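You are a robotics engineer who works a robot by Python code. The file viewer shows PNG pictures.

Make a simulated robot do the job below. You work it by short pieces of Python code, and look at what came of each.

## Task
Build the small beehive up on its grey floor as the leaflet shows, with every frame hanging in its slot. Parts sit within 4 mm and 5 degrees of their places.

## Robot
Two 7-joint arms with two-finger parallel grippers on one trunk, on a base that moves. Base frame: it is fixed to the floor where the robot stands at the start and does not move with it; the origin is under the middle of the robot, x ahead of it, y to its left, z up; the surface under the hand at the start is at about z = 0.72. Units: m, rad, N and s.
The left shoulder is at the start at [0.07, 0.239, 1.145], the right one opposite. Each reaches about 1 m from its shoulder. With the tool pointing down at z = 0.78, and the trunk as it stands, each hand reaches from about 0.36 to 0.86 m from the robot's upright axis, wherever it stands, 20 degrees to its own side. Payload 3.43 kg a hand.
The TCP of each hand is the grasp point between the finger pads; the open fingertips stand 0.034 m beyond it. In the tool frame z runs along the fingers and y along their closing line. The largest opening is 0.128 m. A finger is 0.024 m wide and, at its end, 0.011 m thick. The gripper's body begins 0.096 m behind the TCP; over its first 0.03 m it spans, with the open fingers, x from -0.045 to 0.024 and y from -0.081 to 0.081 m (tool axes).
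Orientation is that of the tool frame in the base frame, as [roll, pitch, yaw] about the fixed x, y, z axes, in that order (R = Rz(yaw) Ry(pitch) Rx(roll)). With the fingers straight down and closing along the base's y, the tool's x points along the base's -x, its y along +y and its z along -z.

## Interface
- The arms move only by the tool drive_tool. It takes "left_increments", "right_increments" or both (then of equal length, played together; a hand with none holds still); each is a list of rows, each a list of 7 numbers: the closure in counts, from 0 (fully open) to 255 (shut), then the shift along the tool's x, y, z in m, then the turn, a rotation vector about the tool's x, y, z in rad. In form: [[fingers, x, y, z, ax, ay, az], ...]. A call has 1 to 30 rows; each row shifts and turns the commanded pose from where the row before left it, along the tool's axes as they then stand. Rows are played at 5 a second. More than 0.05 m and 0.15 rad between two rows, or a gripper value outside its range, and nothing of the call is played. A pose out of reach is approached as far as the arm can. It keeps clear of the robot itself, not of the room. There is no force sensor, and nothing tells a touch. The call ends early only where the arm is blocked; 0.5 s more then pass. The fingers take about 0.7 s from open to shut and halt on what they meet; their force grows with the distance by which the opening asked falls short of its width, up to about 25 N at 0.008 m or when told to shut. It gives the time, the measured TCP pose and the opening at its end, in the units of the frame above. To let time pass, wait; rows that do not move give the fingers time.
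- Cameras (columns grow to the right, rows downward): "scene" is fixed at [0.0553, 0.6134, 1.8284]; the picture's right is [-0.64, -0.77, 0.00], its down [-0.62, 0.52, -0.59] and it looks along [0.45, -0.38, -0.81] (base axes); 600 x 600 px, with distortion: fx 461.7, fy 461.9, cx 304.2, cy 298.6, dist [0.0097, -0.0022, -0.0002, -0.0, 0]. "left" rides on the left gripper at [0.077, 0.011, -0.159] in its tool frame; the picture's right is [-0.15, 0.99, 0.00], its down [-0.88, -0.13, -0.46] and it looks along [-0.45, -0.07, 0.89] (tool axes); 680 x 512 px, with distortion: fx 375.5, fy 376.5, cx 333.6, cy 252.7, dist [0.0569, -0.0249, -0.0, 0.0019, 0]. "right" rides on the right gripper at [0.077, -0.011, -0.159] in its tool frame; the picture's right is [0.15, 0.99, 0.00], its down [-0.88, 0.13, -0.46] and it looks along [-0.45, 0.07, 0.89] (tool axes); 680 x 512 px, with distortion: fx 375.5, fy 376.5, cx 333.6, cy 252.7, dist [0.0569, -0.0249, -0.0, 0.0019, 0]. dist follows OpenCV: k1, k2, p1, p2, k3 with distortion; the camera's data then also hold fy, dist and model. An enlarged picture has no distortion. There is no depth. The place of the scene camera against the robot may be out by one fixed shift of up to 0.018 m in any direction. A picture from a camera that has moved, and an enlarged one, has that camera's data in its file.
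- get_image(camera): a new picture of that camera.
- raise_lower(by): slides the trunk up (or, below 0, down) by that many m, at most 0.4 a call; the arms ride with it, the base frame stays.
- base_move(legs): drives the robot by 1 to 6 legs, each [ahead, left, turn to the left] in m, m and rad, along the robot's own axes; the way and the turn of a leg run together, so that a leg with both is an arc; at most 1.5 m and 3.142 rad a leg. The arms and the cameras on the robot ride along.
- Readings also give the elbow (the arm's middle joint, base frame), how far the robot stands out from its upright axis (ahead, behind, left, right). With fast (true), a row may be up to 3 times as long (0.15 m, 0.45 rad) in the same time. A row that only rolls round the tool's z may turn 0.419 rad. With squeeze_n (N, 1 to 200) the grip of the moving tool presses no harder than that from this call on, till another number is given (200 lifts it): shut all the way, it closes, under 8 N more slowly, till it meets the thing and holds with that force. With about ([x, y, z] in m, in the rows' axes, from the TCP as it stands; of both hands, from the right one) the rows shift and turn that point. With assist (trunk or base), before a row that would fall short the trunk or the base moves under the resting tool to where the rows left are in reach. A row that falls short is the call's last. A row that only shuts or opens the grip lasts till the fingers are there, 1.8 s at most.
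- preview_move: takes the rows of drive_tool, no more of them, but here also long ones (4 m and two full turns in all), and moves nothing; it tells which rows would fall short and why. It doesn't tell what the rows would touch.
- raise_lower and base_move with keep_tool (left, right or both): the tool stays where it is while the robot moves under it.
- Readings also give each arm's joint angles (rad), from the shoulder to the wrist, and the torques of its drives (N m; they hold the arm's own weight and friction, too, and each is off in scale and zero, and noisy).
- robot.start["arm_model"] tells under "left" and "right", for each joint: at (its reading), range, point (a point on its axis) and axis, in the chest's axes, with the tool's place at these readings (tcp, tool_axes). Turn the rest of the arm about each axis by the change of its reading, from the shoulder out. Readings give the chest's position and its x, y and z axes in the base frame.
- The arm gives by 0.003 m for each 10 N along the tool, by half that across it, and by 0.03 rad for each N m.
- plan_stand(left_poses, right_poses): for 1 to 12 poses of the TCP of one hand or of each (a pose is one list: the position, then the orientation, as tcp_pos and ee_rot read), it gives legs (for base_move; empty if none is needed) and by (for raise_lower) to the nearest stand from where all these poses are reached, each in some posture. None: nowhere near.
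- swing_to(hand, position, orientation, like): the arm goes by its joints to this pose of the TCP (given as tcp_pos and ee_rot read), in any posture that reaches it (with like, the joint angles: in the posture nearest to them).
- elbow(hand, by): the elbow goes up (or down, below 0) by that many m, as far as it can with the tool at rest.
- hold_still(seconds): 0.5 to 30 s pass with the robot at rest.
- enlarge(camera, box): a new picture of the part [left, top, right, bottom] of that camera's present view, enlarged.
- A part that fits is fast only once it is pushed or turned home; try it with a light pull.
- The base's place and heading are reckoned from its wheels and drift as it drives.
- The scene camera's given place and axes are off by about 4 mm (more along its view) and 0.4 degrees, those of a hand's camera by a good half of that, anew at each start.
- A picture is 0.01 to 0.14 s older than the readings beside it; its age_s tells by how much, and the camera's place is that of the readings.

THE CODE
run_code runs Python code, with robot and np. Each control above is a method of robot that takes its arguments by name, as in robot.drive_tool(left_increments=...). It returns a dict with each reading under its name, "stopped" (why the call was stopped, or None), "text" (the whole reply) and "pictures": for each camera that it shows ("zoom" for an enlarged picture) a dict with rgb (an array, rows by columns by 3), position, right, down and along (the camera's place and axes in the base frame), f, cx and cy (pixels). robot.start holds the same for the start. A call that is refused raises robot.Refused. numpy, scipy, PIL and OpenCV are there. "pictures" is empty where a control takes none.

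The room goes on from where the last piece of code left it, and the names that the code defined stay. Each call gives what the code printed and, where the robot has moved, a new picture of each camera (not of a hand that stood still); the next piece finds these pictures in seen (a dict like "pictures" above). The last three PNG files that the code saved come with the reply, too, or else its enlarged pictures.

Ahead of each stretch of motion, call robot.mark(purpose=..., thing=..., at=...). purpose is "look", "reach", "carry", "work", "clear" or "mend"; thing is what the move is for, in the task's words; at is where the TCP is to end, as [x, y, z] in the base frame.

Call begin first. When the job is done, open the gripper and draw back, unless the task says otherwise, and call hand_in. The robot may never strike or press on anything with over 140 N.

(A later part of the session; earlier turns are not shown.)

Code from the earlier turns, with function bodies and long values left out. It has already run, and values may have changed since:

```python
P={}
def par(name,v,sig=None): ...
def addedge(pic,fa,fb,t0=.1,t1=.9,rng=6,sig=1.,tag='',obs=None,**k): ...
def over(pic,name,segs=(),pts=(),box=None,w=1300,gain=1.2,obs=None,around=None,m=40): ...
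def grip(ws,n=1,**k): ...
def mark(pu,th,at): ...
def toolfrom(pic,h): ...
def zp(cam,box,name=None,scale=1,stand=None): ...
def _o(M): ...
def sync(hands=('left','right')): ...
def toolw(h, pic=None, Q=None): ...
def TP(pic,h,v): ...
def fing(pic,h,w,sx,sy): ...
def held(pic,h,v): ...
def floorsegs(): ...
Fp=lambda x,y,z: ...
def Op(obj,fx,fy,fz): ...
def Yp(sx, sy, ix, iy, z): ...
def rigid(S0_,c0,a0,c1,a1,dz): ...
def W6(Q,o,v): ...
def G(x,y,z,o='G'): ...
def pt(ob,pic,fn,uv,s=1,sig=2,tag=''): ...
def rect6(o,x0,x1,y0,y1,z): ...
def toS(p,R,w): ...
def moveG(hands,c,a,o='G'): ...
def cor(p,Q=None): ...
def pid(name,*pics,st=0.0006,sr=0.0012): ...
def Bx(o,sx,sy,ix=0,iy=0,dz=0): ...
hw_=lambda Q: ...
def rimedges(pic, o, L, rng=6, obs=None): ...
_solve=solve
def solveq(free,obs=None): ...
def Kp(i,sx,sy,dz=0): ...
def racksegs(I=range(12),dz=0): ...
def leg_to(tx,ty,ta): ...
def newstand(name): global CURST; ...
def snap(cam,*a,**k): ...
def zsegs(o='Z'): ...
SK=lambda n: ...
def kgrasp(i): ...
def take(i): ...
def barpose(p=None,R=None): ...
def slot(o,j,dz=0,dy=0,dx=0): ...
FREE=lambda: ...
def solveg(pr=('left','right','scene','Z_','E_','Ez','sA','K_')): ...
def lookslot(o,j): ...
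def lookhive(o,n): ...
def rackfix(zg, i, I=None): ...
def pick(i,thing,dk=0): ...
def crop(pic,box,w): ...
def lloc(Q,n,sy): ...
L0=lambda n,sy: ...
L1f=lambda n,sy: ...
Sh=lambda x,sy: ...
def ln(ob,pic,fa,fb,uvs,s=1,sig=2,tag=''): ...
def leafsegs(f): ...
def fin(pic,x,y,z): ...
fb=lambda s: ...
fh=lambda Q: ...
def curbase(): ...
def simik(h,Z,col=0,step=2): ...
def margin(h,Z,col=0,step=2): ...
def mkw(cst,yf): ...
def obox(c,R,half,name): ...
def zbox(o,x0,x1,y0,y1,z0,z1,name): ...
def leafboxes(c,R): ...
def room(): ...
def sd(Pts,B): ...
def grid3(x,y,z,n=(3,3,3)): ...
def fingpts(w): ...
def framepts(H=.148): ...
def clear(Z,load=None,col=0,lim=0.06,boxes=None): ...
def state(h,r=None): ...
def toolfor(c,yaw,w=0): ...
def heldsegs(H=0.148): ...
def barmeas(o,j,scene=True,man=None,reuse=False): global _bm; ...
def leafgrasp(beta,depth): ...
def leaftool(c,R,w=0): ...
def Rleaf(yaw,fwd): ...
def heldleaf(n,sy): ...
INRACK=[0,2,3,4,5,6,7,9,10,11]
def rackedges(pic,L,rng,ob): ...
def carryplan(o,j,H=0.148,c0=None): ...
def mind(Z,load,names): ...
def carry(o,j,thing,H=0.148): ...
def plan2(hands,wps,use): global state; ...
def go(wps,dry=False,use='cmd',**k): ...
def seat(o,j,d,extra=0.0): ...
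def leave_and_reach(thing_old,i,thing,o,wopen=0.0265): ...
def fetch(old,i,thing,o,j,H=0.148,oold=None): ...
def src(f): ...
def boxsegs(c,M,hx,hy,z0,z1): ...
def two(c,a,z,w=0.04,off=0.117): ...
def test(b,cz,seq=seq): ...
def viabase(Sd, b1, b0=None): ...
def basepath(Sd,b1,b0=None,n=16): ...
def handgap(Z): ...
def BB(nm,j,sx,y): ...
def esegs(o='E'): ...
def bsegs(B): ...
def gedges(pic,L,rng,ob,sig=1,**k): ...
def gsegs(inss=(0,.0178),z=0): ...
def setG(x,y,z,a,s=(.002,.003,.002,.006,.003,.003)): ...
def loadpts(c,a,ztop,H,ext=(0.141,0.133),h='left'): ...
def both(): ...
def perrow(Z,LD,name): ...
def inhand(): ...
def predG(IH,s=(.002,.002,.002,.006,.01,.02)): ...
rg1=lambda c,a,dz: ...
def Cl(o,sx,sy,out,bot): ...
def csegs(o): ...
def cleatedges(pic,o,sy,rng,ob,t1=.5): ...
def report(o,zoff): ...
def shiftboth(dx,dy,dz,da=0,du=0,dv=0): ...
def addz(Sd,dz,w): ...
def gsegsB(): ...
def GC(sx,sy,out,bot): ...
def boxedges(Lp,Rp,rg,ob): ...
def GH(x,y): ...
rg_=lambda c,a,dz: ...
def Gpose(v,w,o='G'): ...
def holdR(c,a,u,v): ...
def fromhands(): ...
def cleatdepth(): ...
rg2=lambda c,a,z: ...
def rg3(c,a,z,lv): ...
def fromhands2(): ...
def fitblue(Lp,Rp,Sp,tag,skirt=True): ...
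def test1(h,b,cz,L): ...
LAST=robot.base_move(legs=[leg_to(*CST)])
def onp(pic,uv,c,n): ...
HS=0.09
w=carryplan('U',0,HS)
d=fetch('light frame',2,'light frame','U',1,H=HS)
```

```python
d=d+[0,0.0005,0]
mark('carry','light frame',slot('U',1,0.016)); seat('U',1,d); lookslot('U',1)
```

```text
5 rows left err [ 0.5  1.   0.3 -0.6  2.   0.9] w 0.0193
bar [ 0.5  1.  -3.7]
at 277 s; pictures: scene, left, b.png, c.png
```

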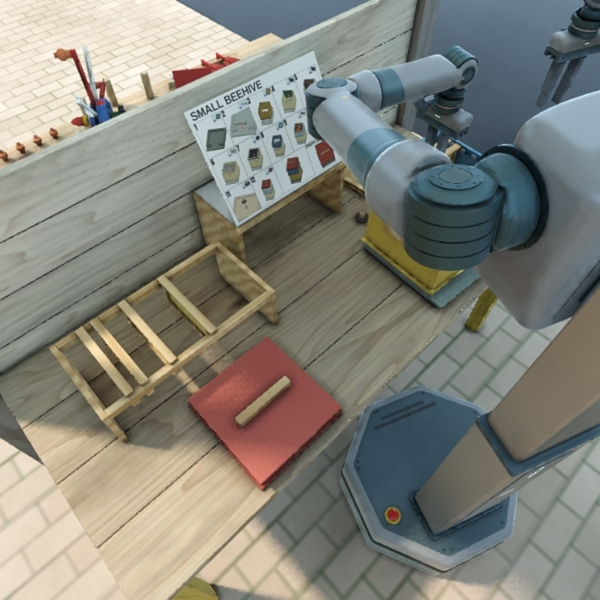

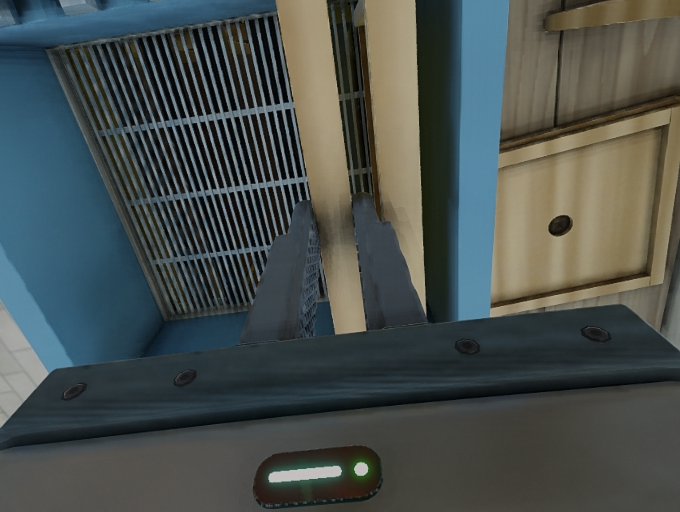

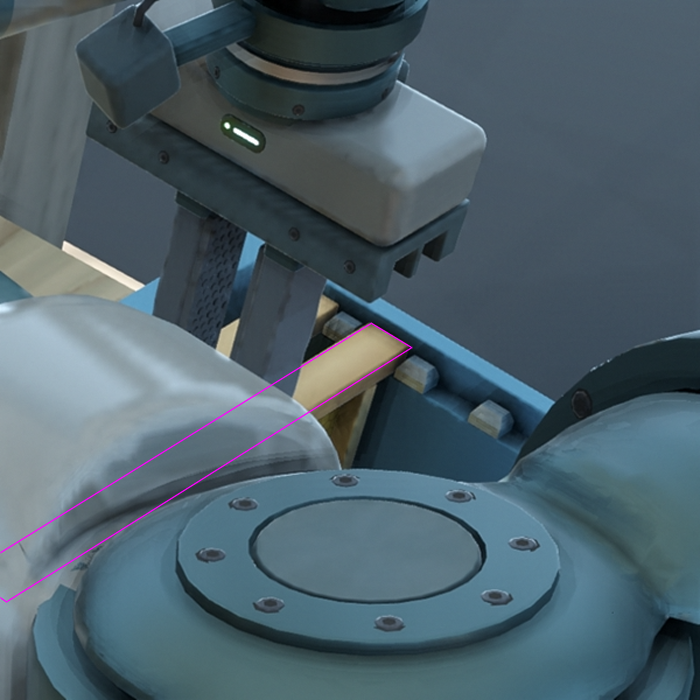

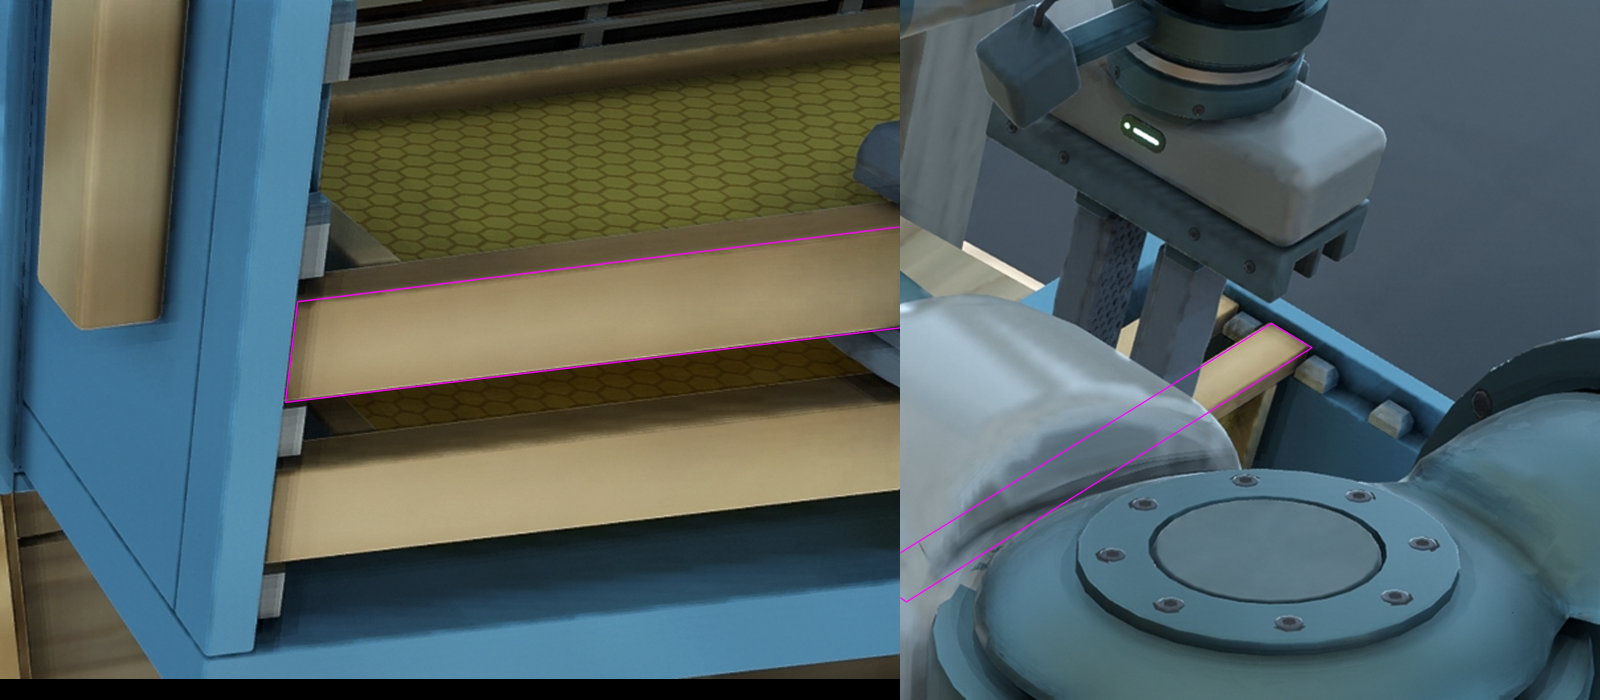

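```python
d=fetch('light frame',4,'light frame','U',2,H=HS)
```

```text
clearance 0.149
{'left': 0.0262}
21 rows left err [-1.9  0.6  0.7 -0.5 -2.4  0.8] w 0.0271
bar side offset -1.3
3 rows left err [ 0.5 -0.1 -1.7  0.2 -1.5  1.7] w 0.0271
{'left': 0.019}
in hand [ 0.147   1.5864 18.3166] pitch 0.001259742987702142
least clearance to leaflet, shelf, wall 0.144
29 rows left err [ 2.8 -0.2 -0.  -2.8  3.4 -2.6] w 0.019
bar [ 2.8 -0.2 19. ]
seen-minus-model [ 0.5 -0.7 -0.3] right end off slot [ 3.  -0.8 18.3] centre [ 3.3 -0.8 18.7]
at 292 s; pictures: scene, left, b.png
```

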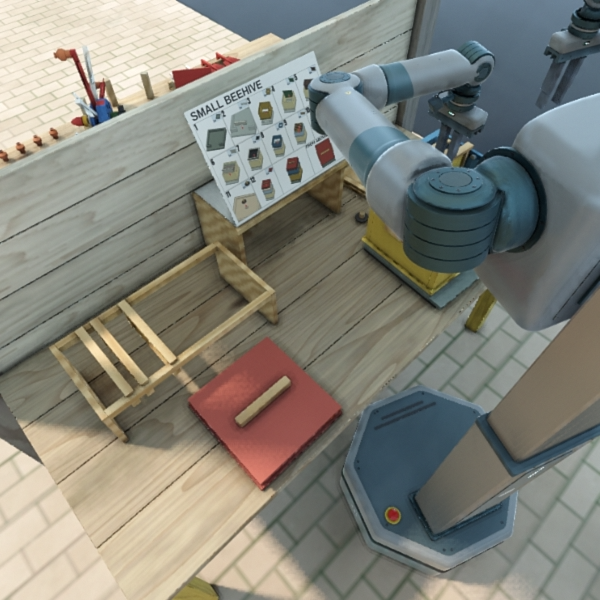

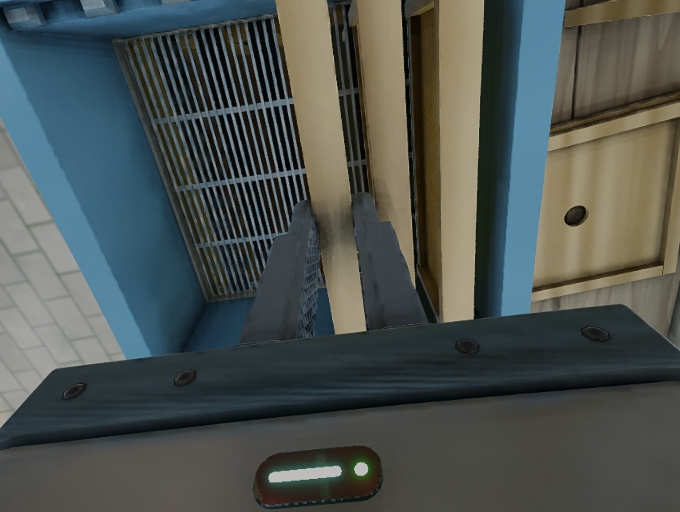

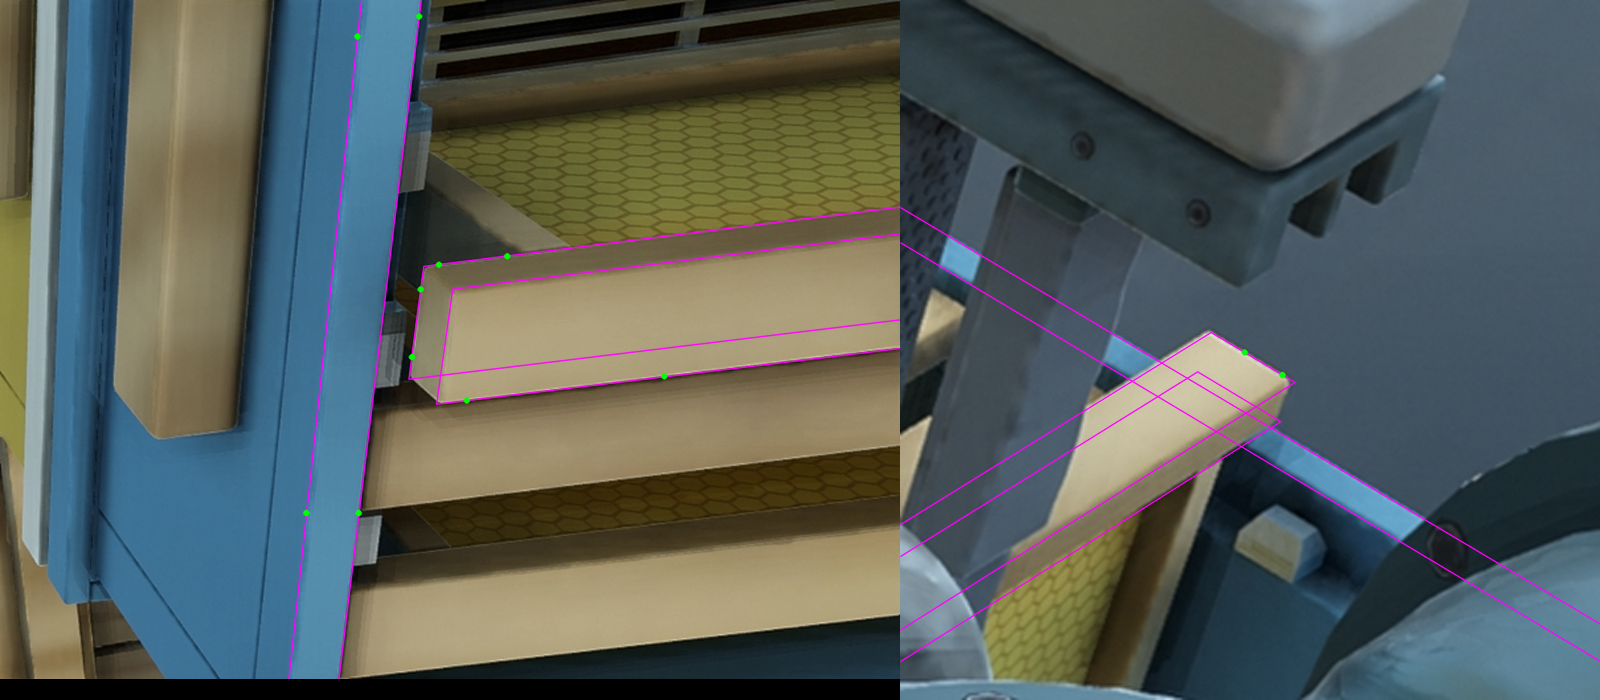

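```python
d=d+[0.0006,0.0003,0]
mark('carry','light frame',slot('U',2,0.016)); seat('U',2,d); lookslot('U',2)
```

```text
5 rows left err [-1.  -0.2  0.2 -2.7  0.2 -2.5] w 0.019
bar [-1.  -0.2 -3.8]
at 293 s; pictures: scene, left, b.png, c.png
```

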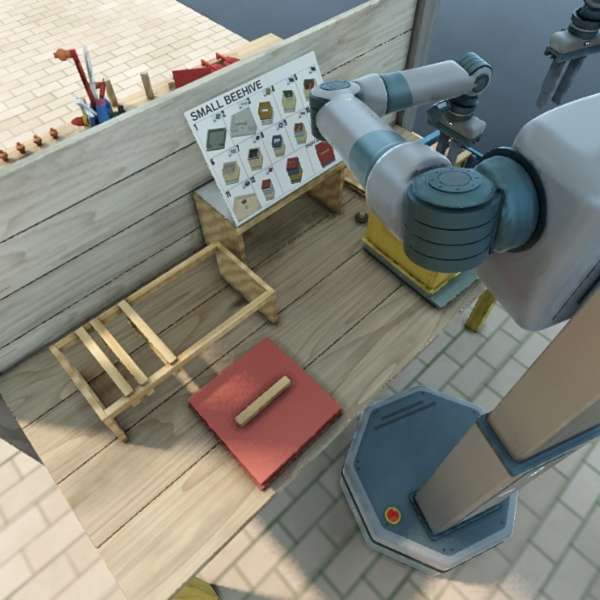

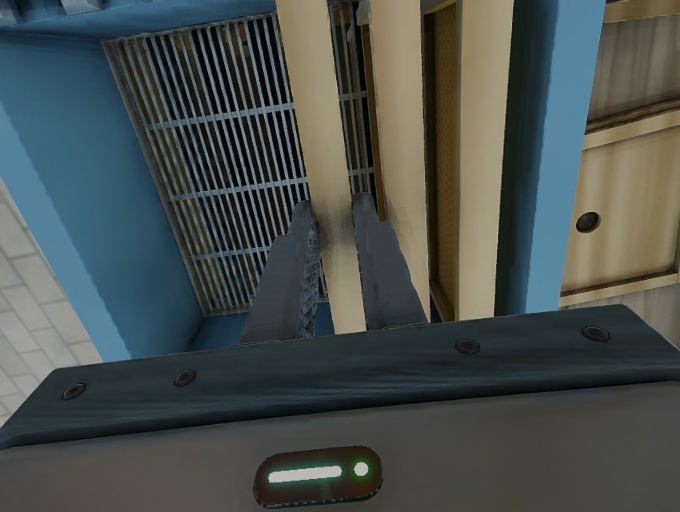

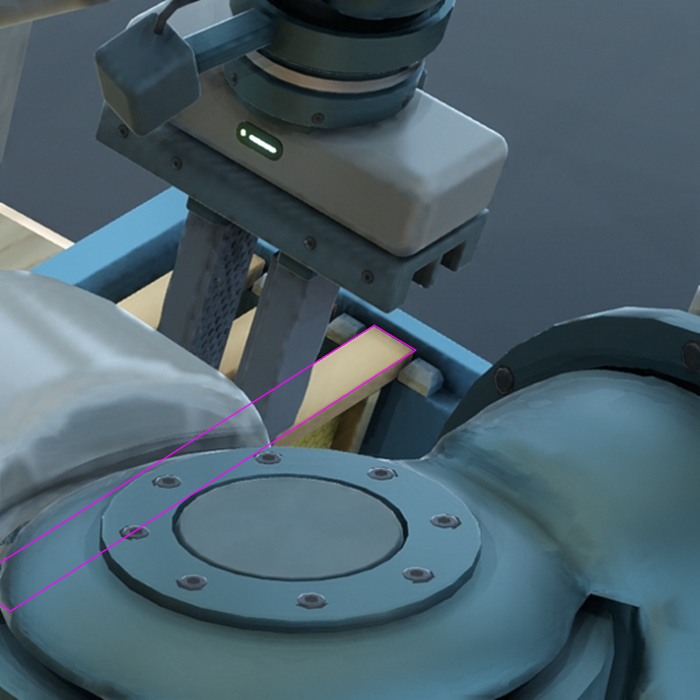

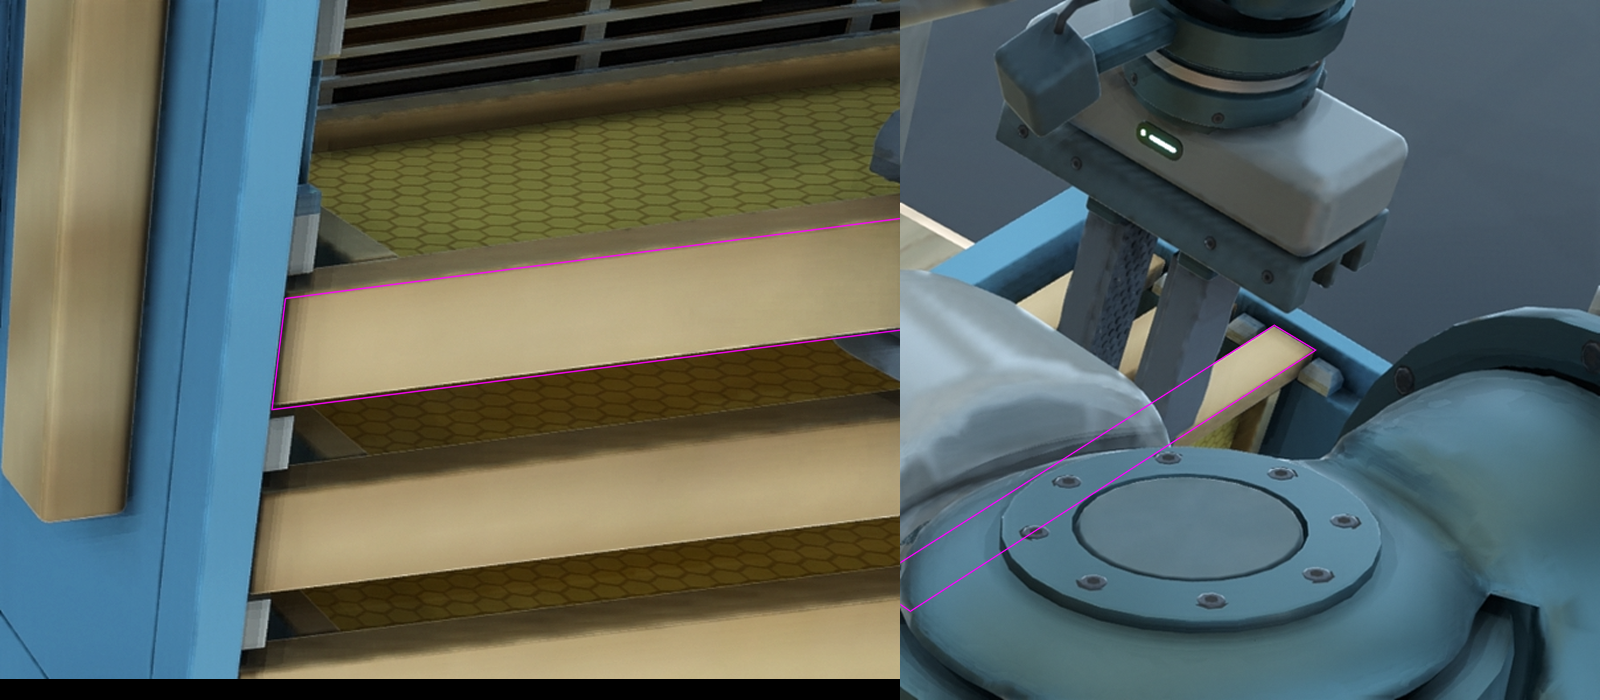

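```python
d=fetch('light frame',7,'light frame','U',3,H=HS)
```

```text
clearance 0.175
{'left': 0.0261}
24 rows left err [-3.5  1.2  0.4  2.9  1.4  4.7] w 0.0268
bar side offset 0.2
3 rows left err [ 0.5  0.5  0.3  4.5 -0.6  4.5] w 0.0268
{'left': 0.0193}
in hand [ 0.0605 -0.6218 20.131 ] pitch 0.005013283455105468
least clearance to leaflet, shelf, wall 0.15
31 rows left err [ 2.5 -2.4 -3.3  2.4  2.9 -2.1] w 0.0193
bar [ 2.6 -2.3 15.7]
seen-minus-model [0.6 0.7 2.4] right end off slot [ 3.4 -1.6 17.8] centre [ 3.2 -1.6 18.1]
at 311 s; pictures: scene, left, b.png
```

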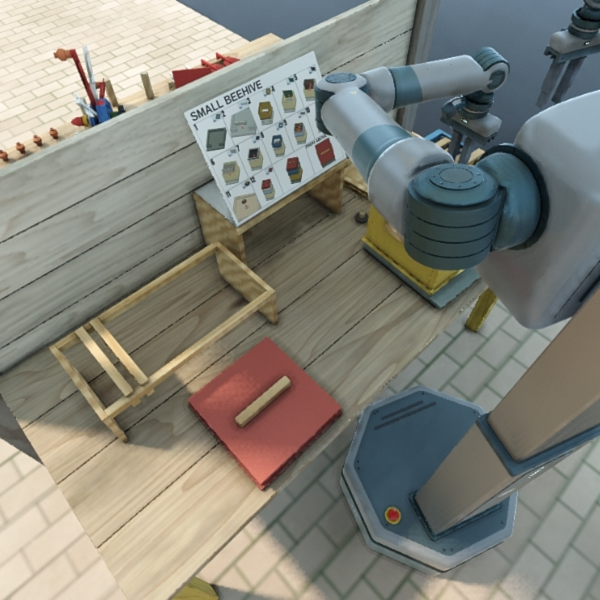

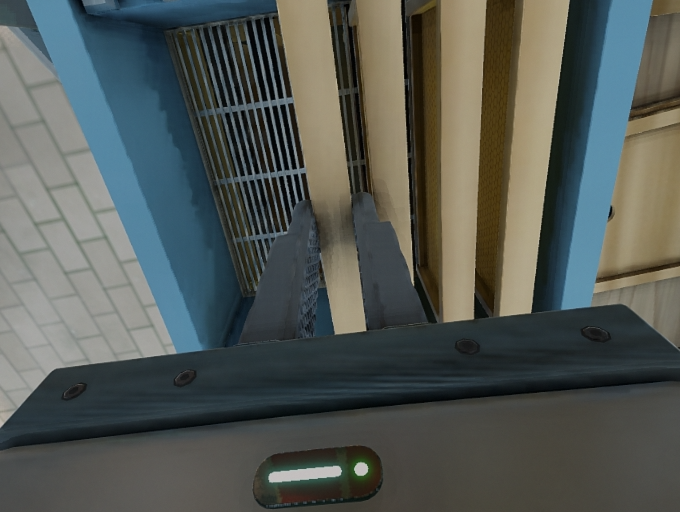

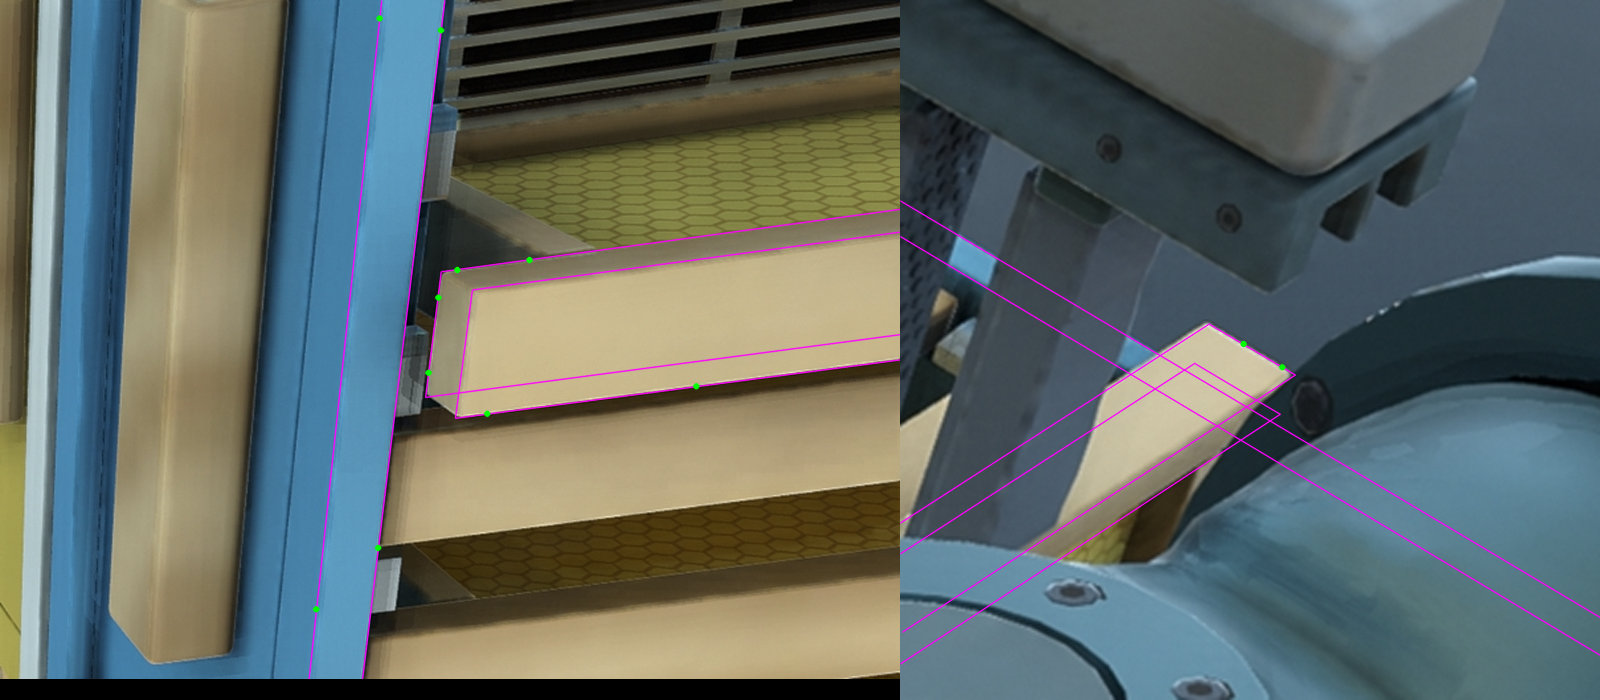

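```python
d=d+[0.0003,0.0004,-0.0004]
mark('carry','light frame',slot('U',3,0.016)); seat('U',3,d); lookslot('U',3)
```

```text
5 rows left err [ 0.3  2.1  1.4  4.3  3.  -2.3] w 0.0193
bar [ 0.4  2.2 -2.6]
at 312 s; pictures: scene, left, b.png, c.png
```

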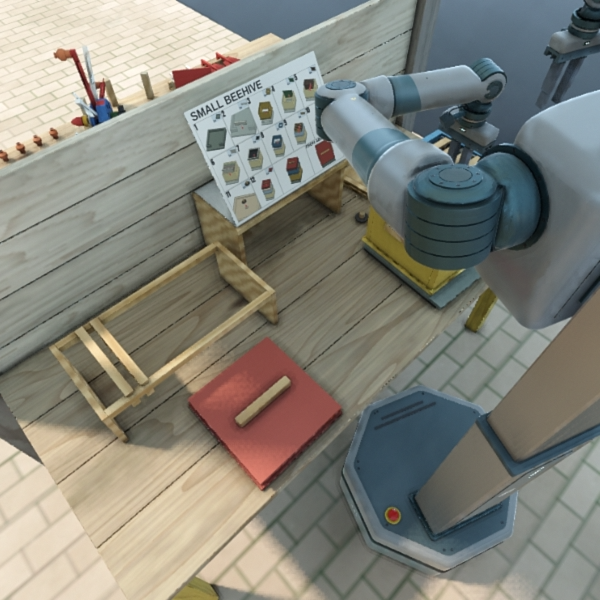

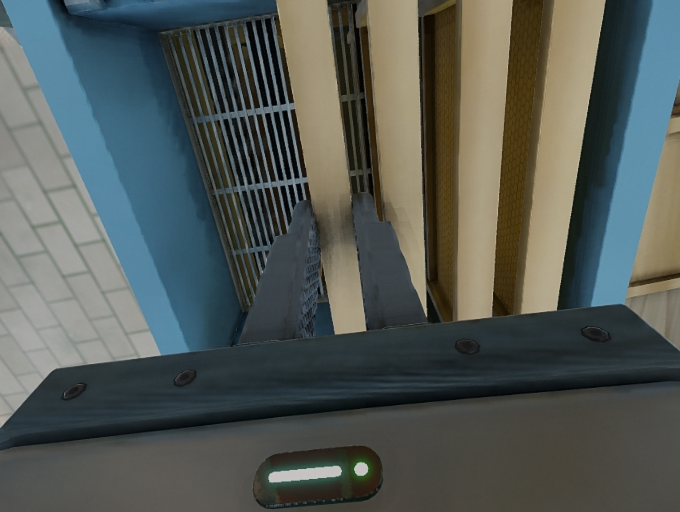

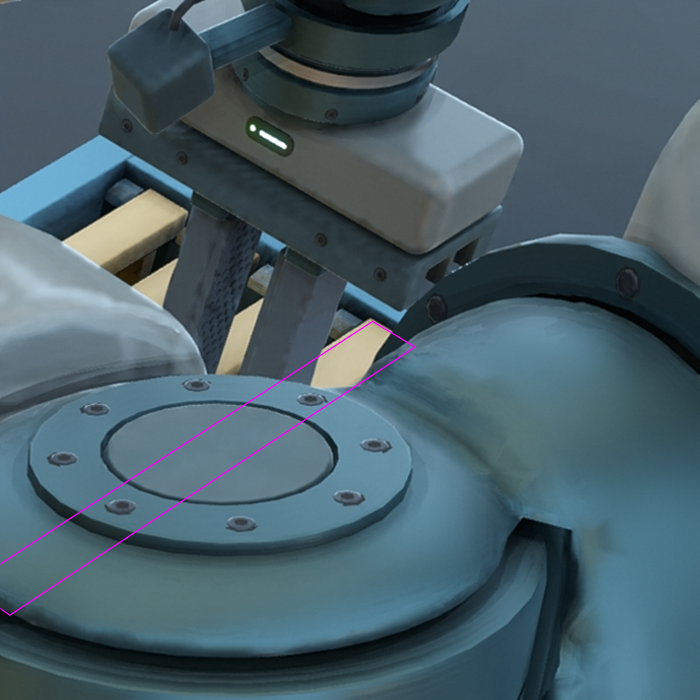

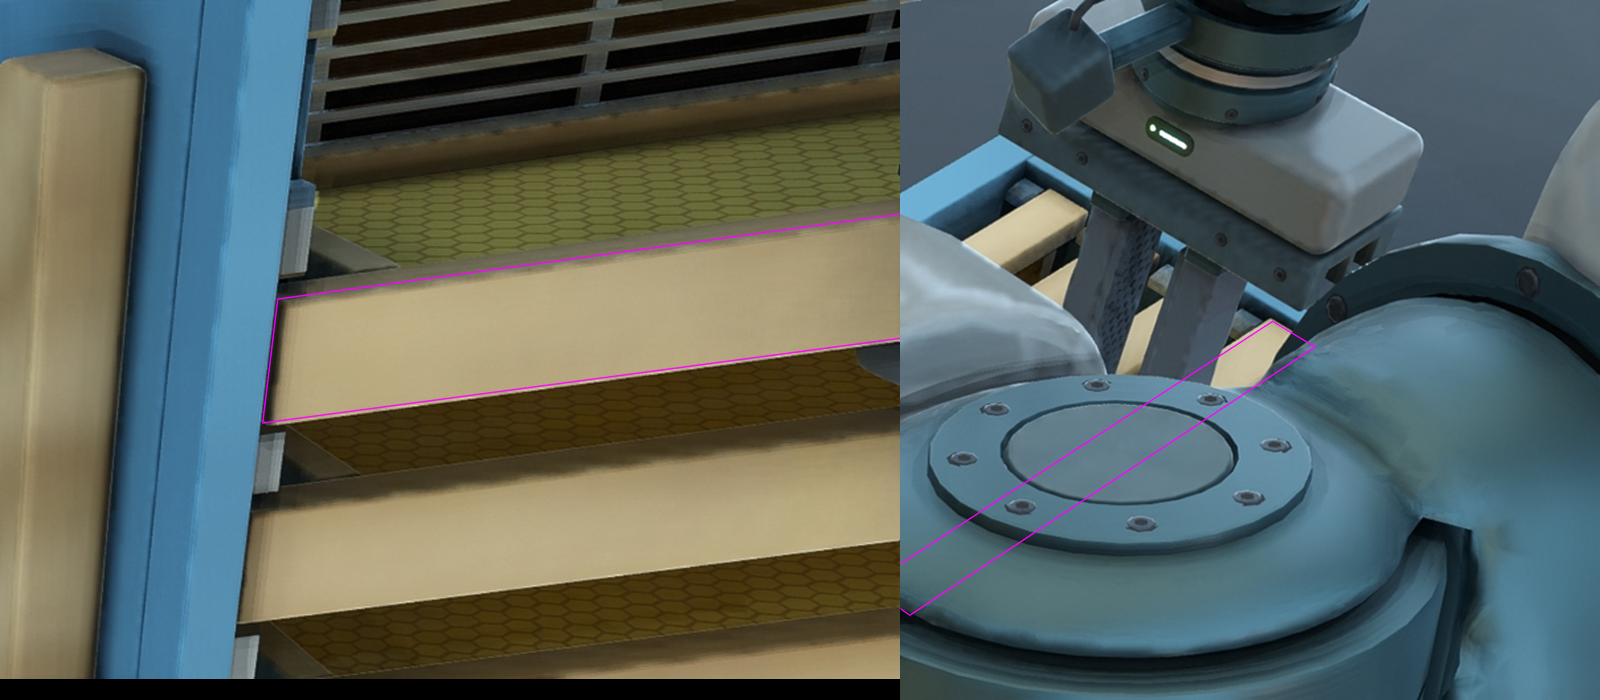

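```python
def levelcheck(o,j):
    z=zp('left',[230,0,450,165])
    for nm in('w','n'):
        par(nm+'b_x',0,.004);par(nm+'b_z',0,.01);par(nm+'b_p',0,.1)
    BB=lambda nm,j,sx,y:(lambda Q:slot(o,j,-0.004+Q[nm+'b_z']+Q[nm+'b_p']*y,y,sx*P['kw']+Q[nm+'b_x']))
    for rg in(22,6):
        ob=[]
        for nm,jj in(('w',j),('n',j-1)):
            for sx in(-1,1): addedge(z,BB(nm,jj,sx,.03),BB(nm,jj,sx,.09),0.05,.95,rg,1,nm+str(sx),ob)
        _solve([nm+k for nm in'wn' for k in('b_x','b_z','b_p')],ob,verbose=False)
    print('height over seat at 6 cm left, mm: held',round((P['wb_z']+.06*P['wb_p'])*1000,1),'neighbour',round((P['nb_z']+.06*P['nb_p'])*1000,1))
    over(z,'a.png',[(BB(nm,jj,sx,0)(P),BB(nm,jj,sx,.116)(P)) for nm,jj in(('w',j),('n',j-1)) for sx in(-1,1)],obs=ob,w=800,gain=1)
levelcheck('U',3)
```

```text
height over seat at 6 cm left, mm: held 2.2 neighbour 6.1
at 312 s; pictures: a.png
```

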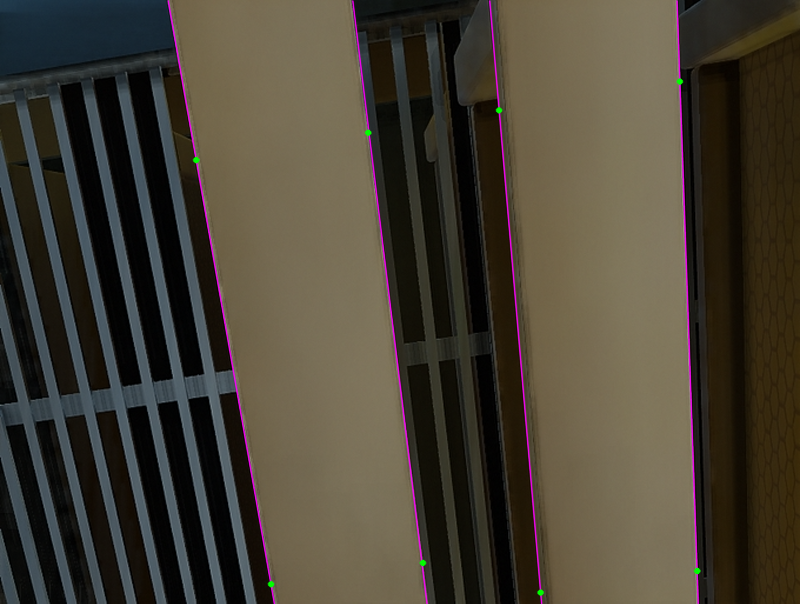

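```python
def fetch2(old,i,thing,o,j,H):
    dk=leave_and_reach(old,i,thing,o); pick(i,thing,dk); INRACK.remove(i)
    assert 0.018<LAST['left_grip_width']<0.022
    carry(o,j,thing,H); return barmeas(o,j,scene=False)
d=fetch2('light frame',9,'light frame','U',4,HS)
```

```text
clearance 0.197
{'left': 0.0262}
25 rows left err [-0.7 -0.7 -2.1 -6.2 -2.3  4.7] w 0.027
bar side offset -0.2
3 rows left err [-0.  -1.1  0.6  2.9  0.7  2.7] w 0.027
{'left': 0.0193}
in hand [-0.3835  0.9841 20.1536] pitch 0.0031419568466719058
least clearance to leaflet, shelf, wall 0.15
33 rows left err [-0.5  0.2  1.   2.9 -3.5  4.5] w 0.0193
bar [-0.6  0.1 20. ]
no edge right UFi
seen-minus-model [ 1.   0.7 -0.2] right end off slot [ 0.7  0.8 20.2] centre [ 0.4  0.8 19.8]
at 329 s; pictures: scene, left, b.png
```

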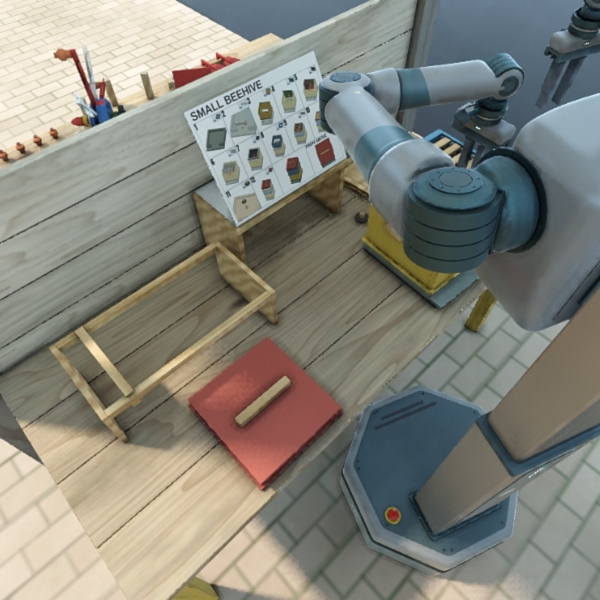

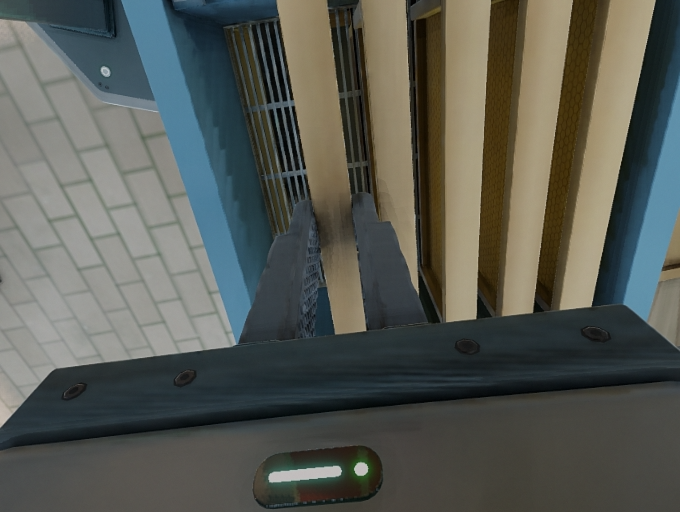

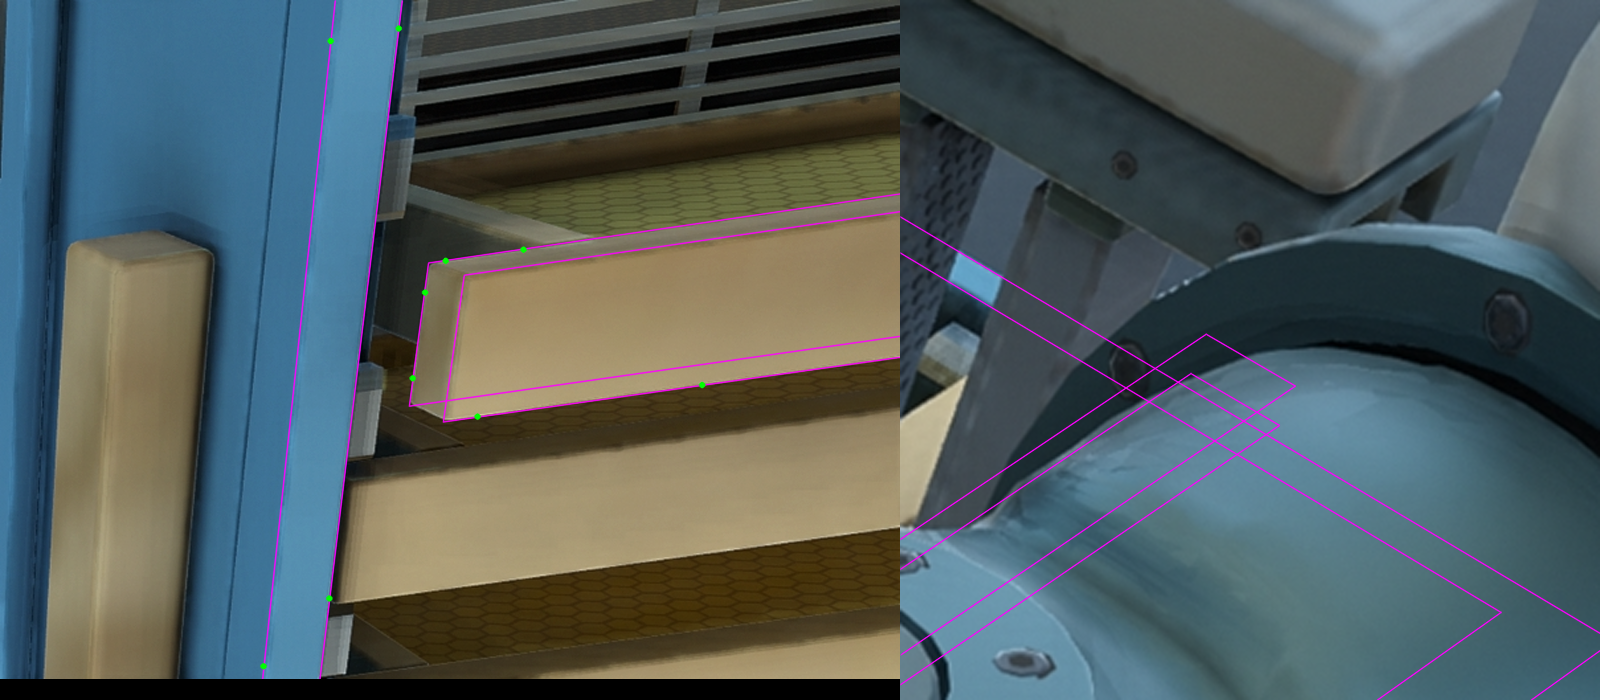

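```python
d=np.array([0.0009,0.0003,0.0007])
mark('carry','light frame',slot('U',4,0.016)); seat('U',4,d); lookslot('U',4); levelcheck('U',4)
```

```text
5 rows left err [ 0.5  0.4  0.3  2.3 -2.8  2. ] w 0.0193
bar [ 0.5  0.3 -3.7]
height over seat at 6 cm left, mm: held 8.8 neighbour 5.5
at 330 s; pictures: scene, left, b.png, c.png, a.png
```

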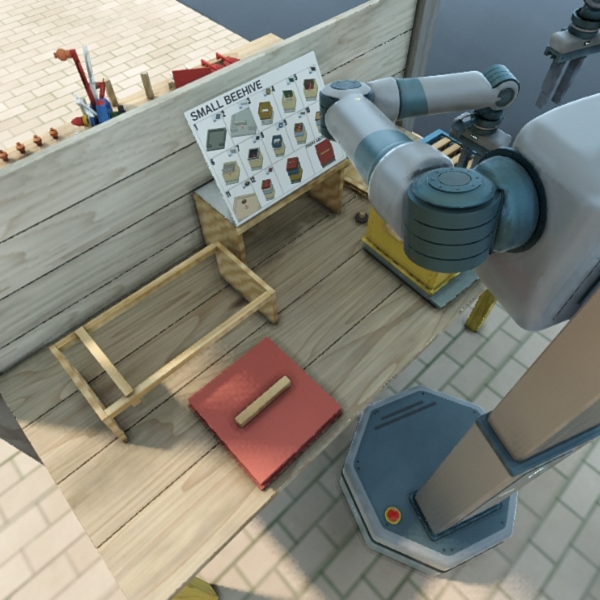

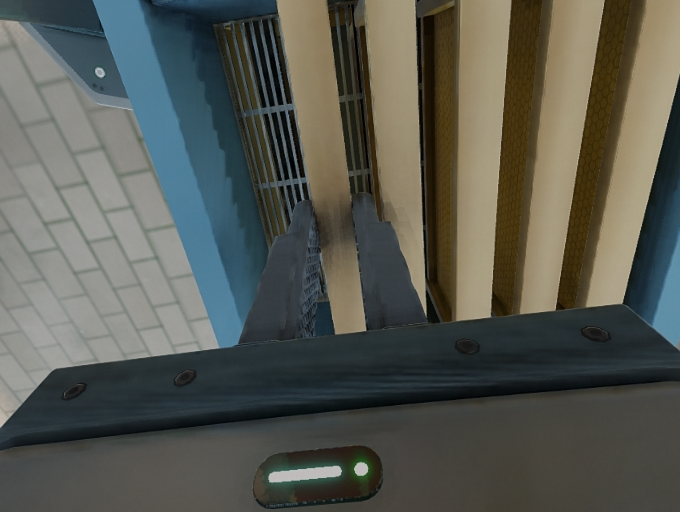

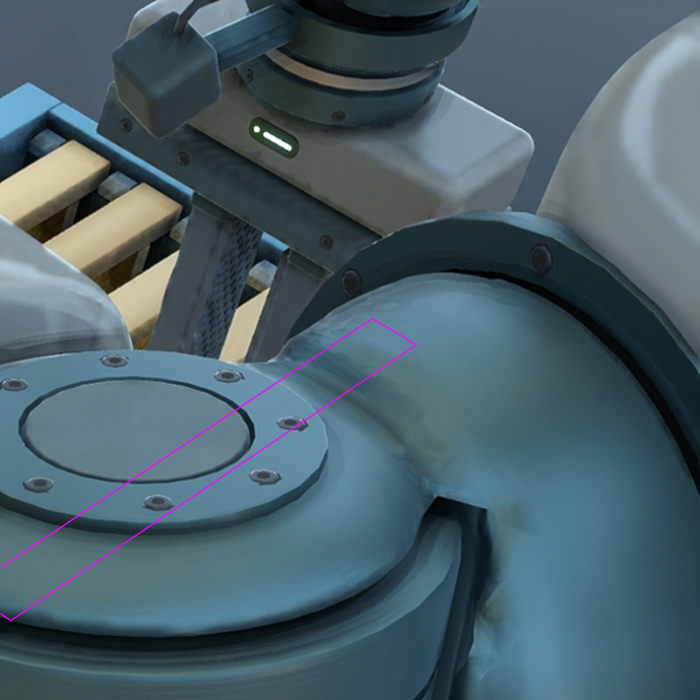

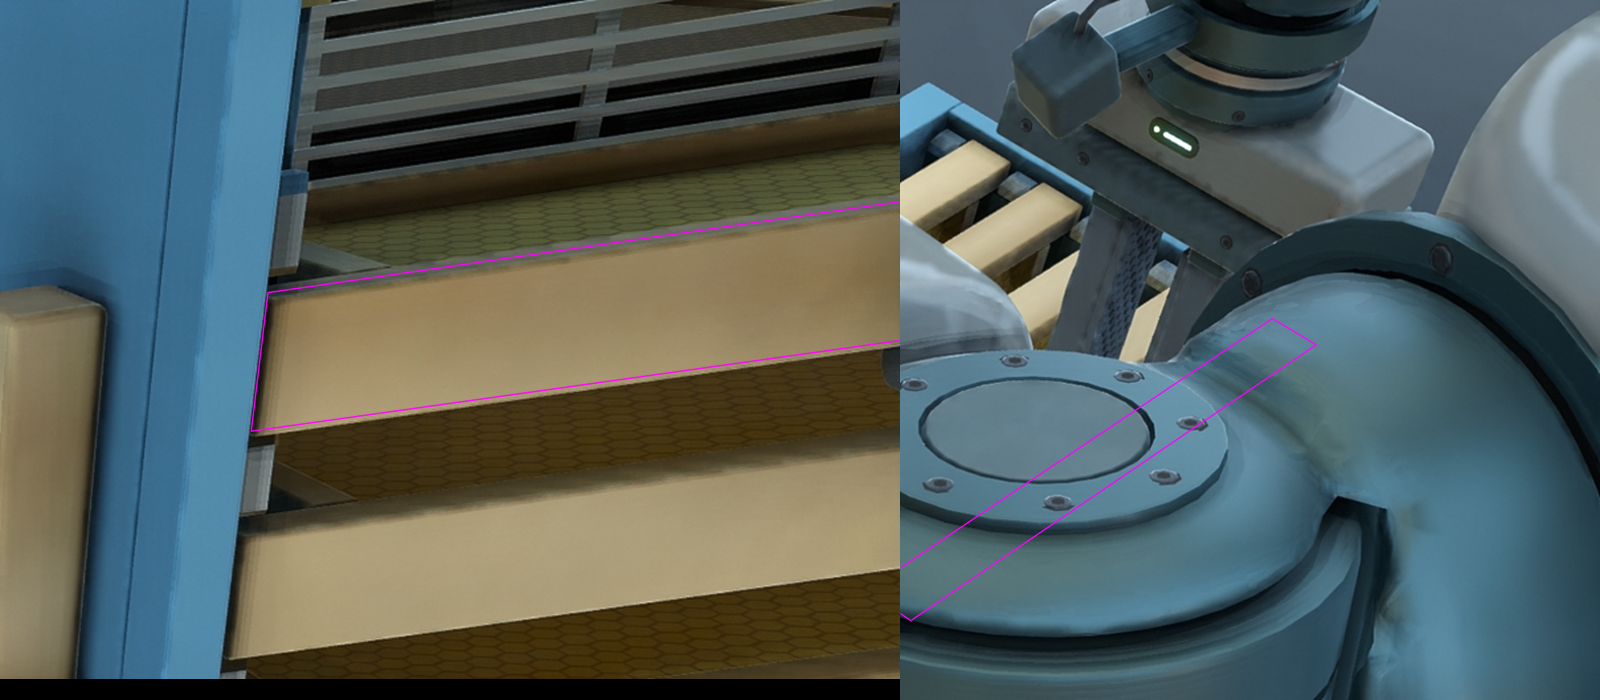

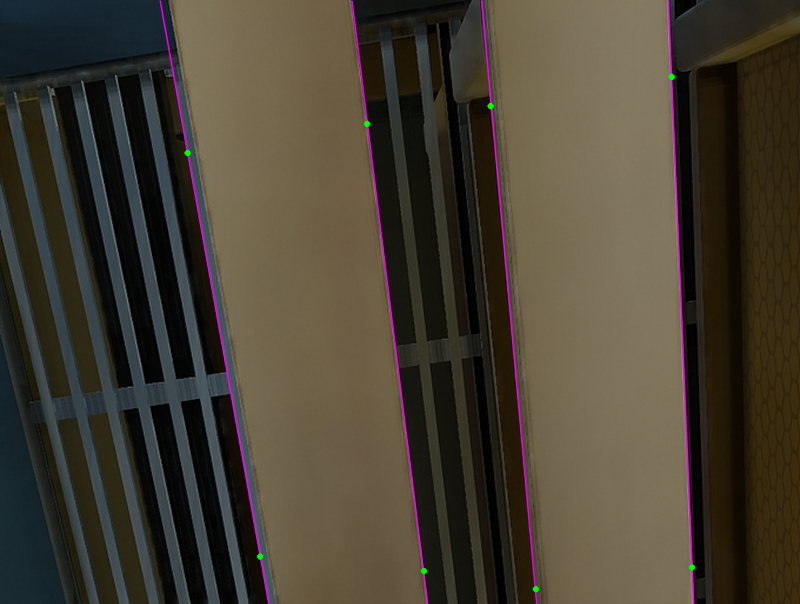

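```python
d=fetch2('light frame',10,'light frame','U',5,HS)
```

```text
clearance 0.215
{'left': 0.0262}
26 rows left err [ 1.4  3.6  2.9  0.3 -1.1 -2.6] w 0.0272
bar side offset 1.4
4 rows left err [-0.9 -3.8 -0.1 -3.   0.7 -4.4] w 0.0272
{'left': 0.0191}
in hand [-1.1028  2.0374 20.0944] pitch -0.00494152758077339
least clearance to leaflet, shelf, wall 0.151
33 rows left err [ 2.3 -1.  -1.8  1.5  5.2 -0.9] w 0.0191
bar [ 2.3 -0.9 17.2]
seen-minus-model [-1.  -1.6 -0.6] right end off slot [ 1.5 -2.5 16.1] centre [ 1.4 -2.5 16.7]
at 347 s; pictures: scene, left, b.png
```

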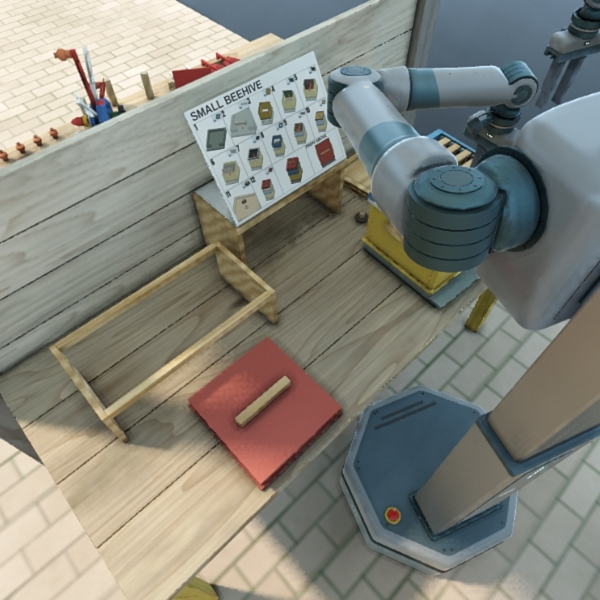

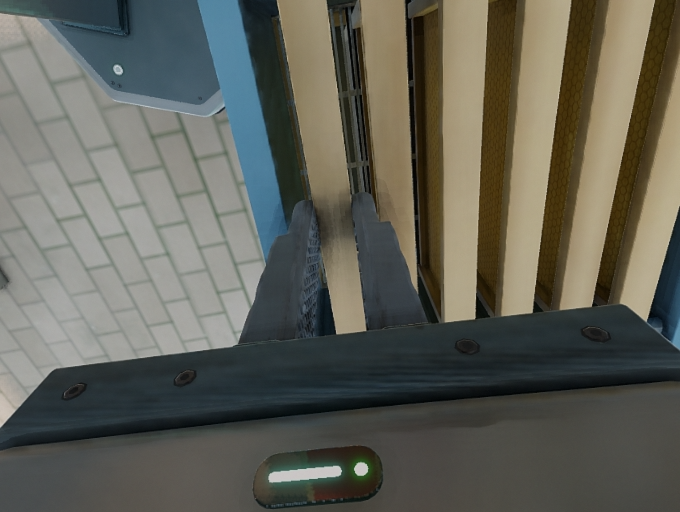

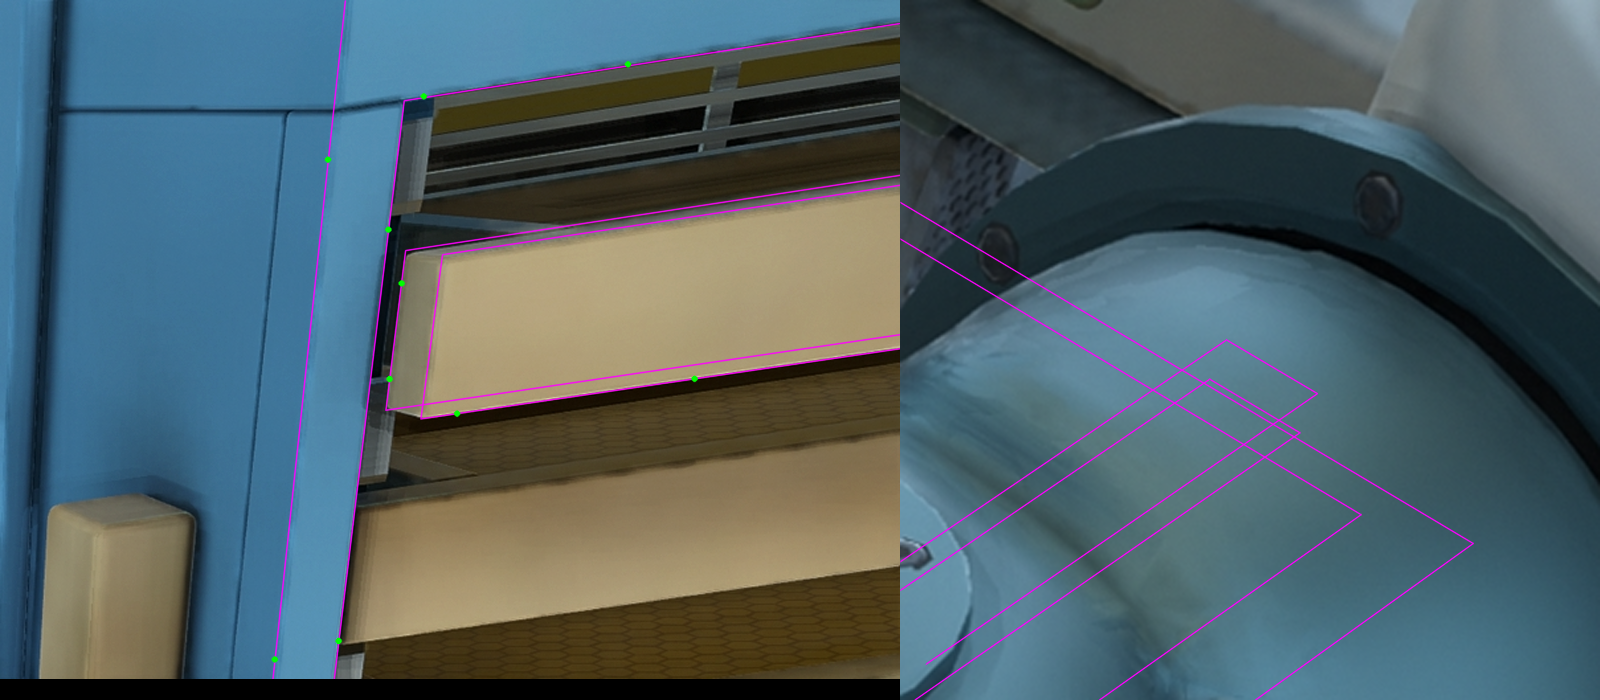

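```python
d=np.array([-0.0007,-0.0015,0.0003])
mark('carry','light frame',slot('U',5,0.016)); seat('U',5,d); lookslot('U',5); levelcheck('U',5)
```

```text
5 rows left err [-0.2  0.9  9.1 -4.7  0.2 -5.3] w 0.0194
bar [-0.1  0.9  5.1]
height over seat at 6 cm left, mm: held 9.9 neighbour 5.7
at 349 s; pictures: scene, left, b.png, c.png, a.png
```

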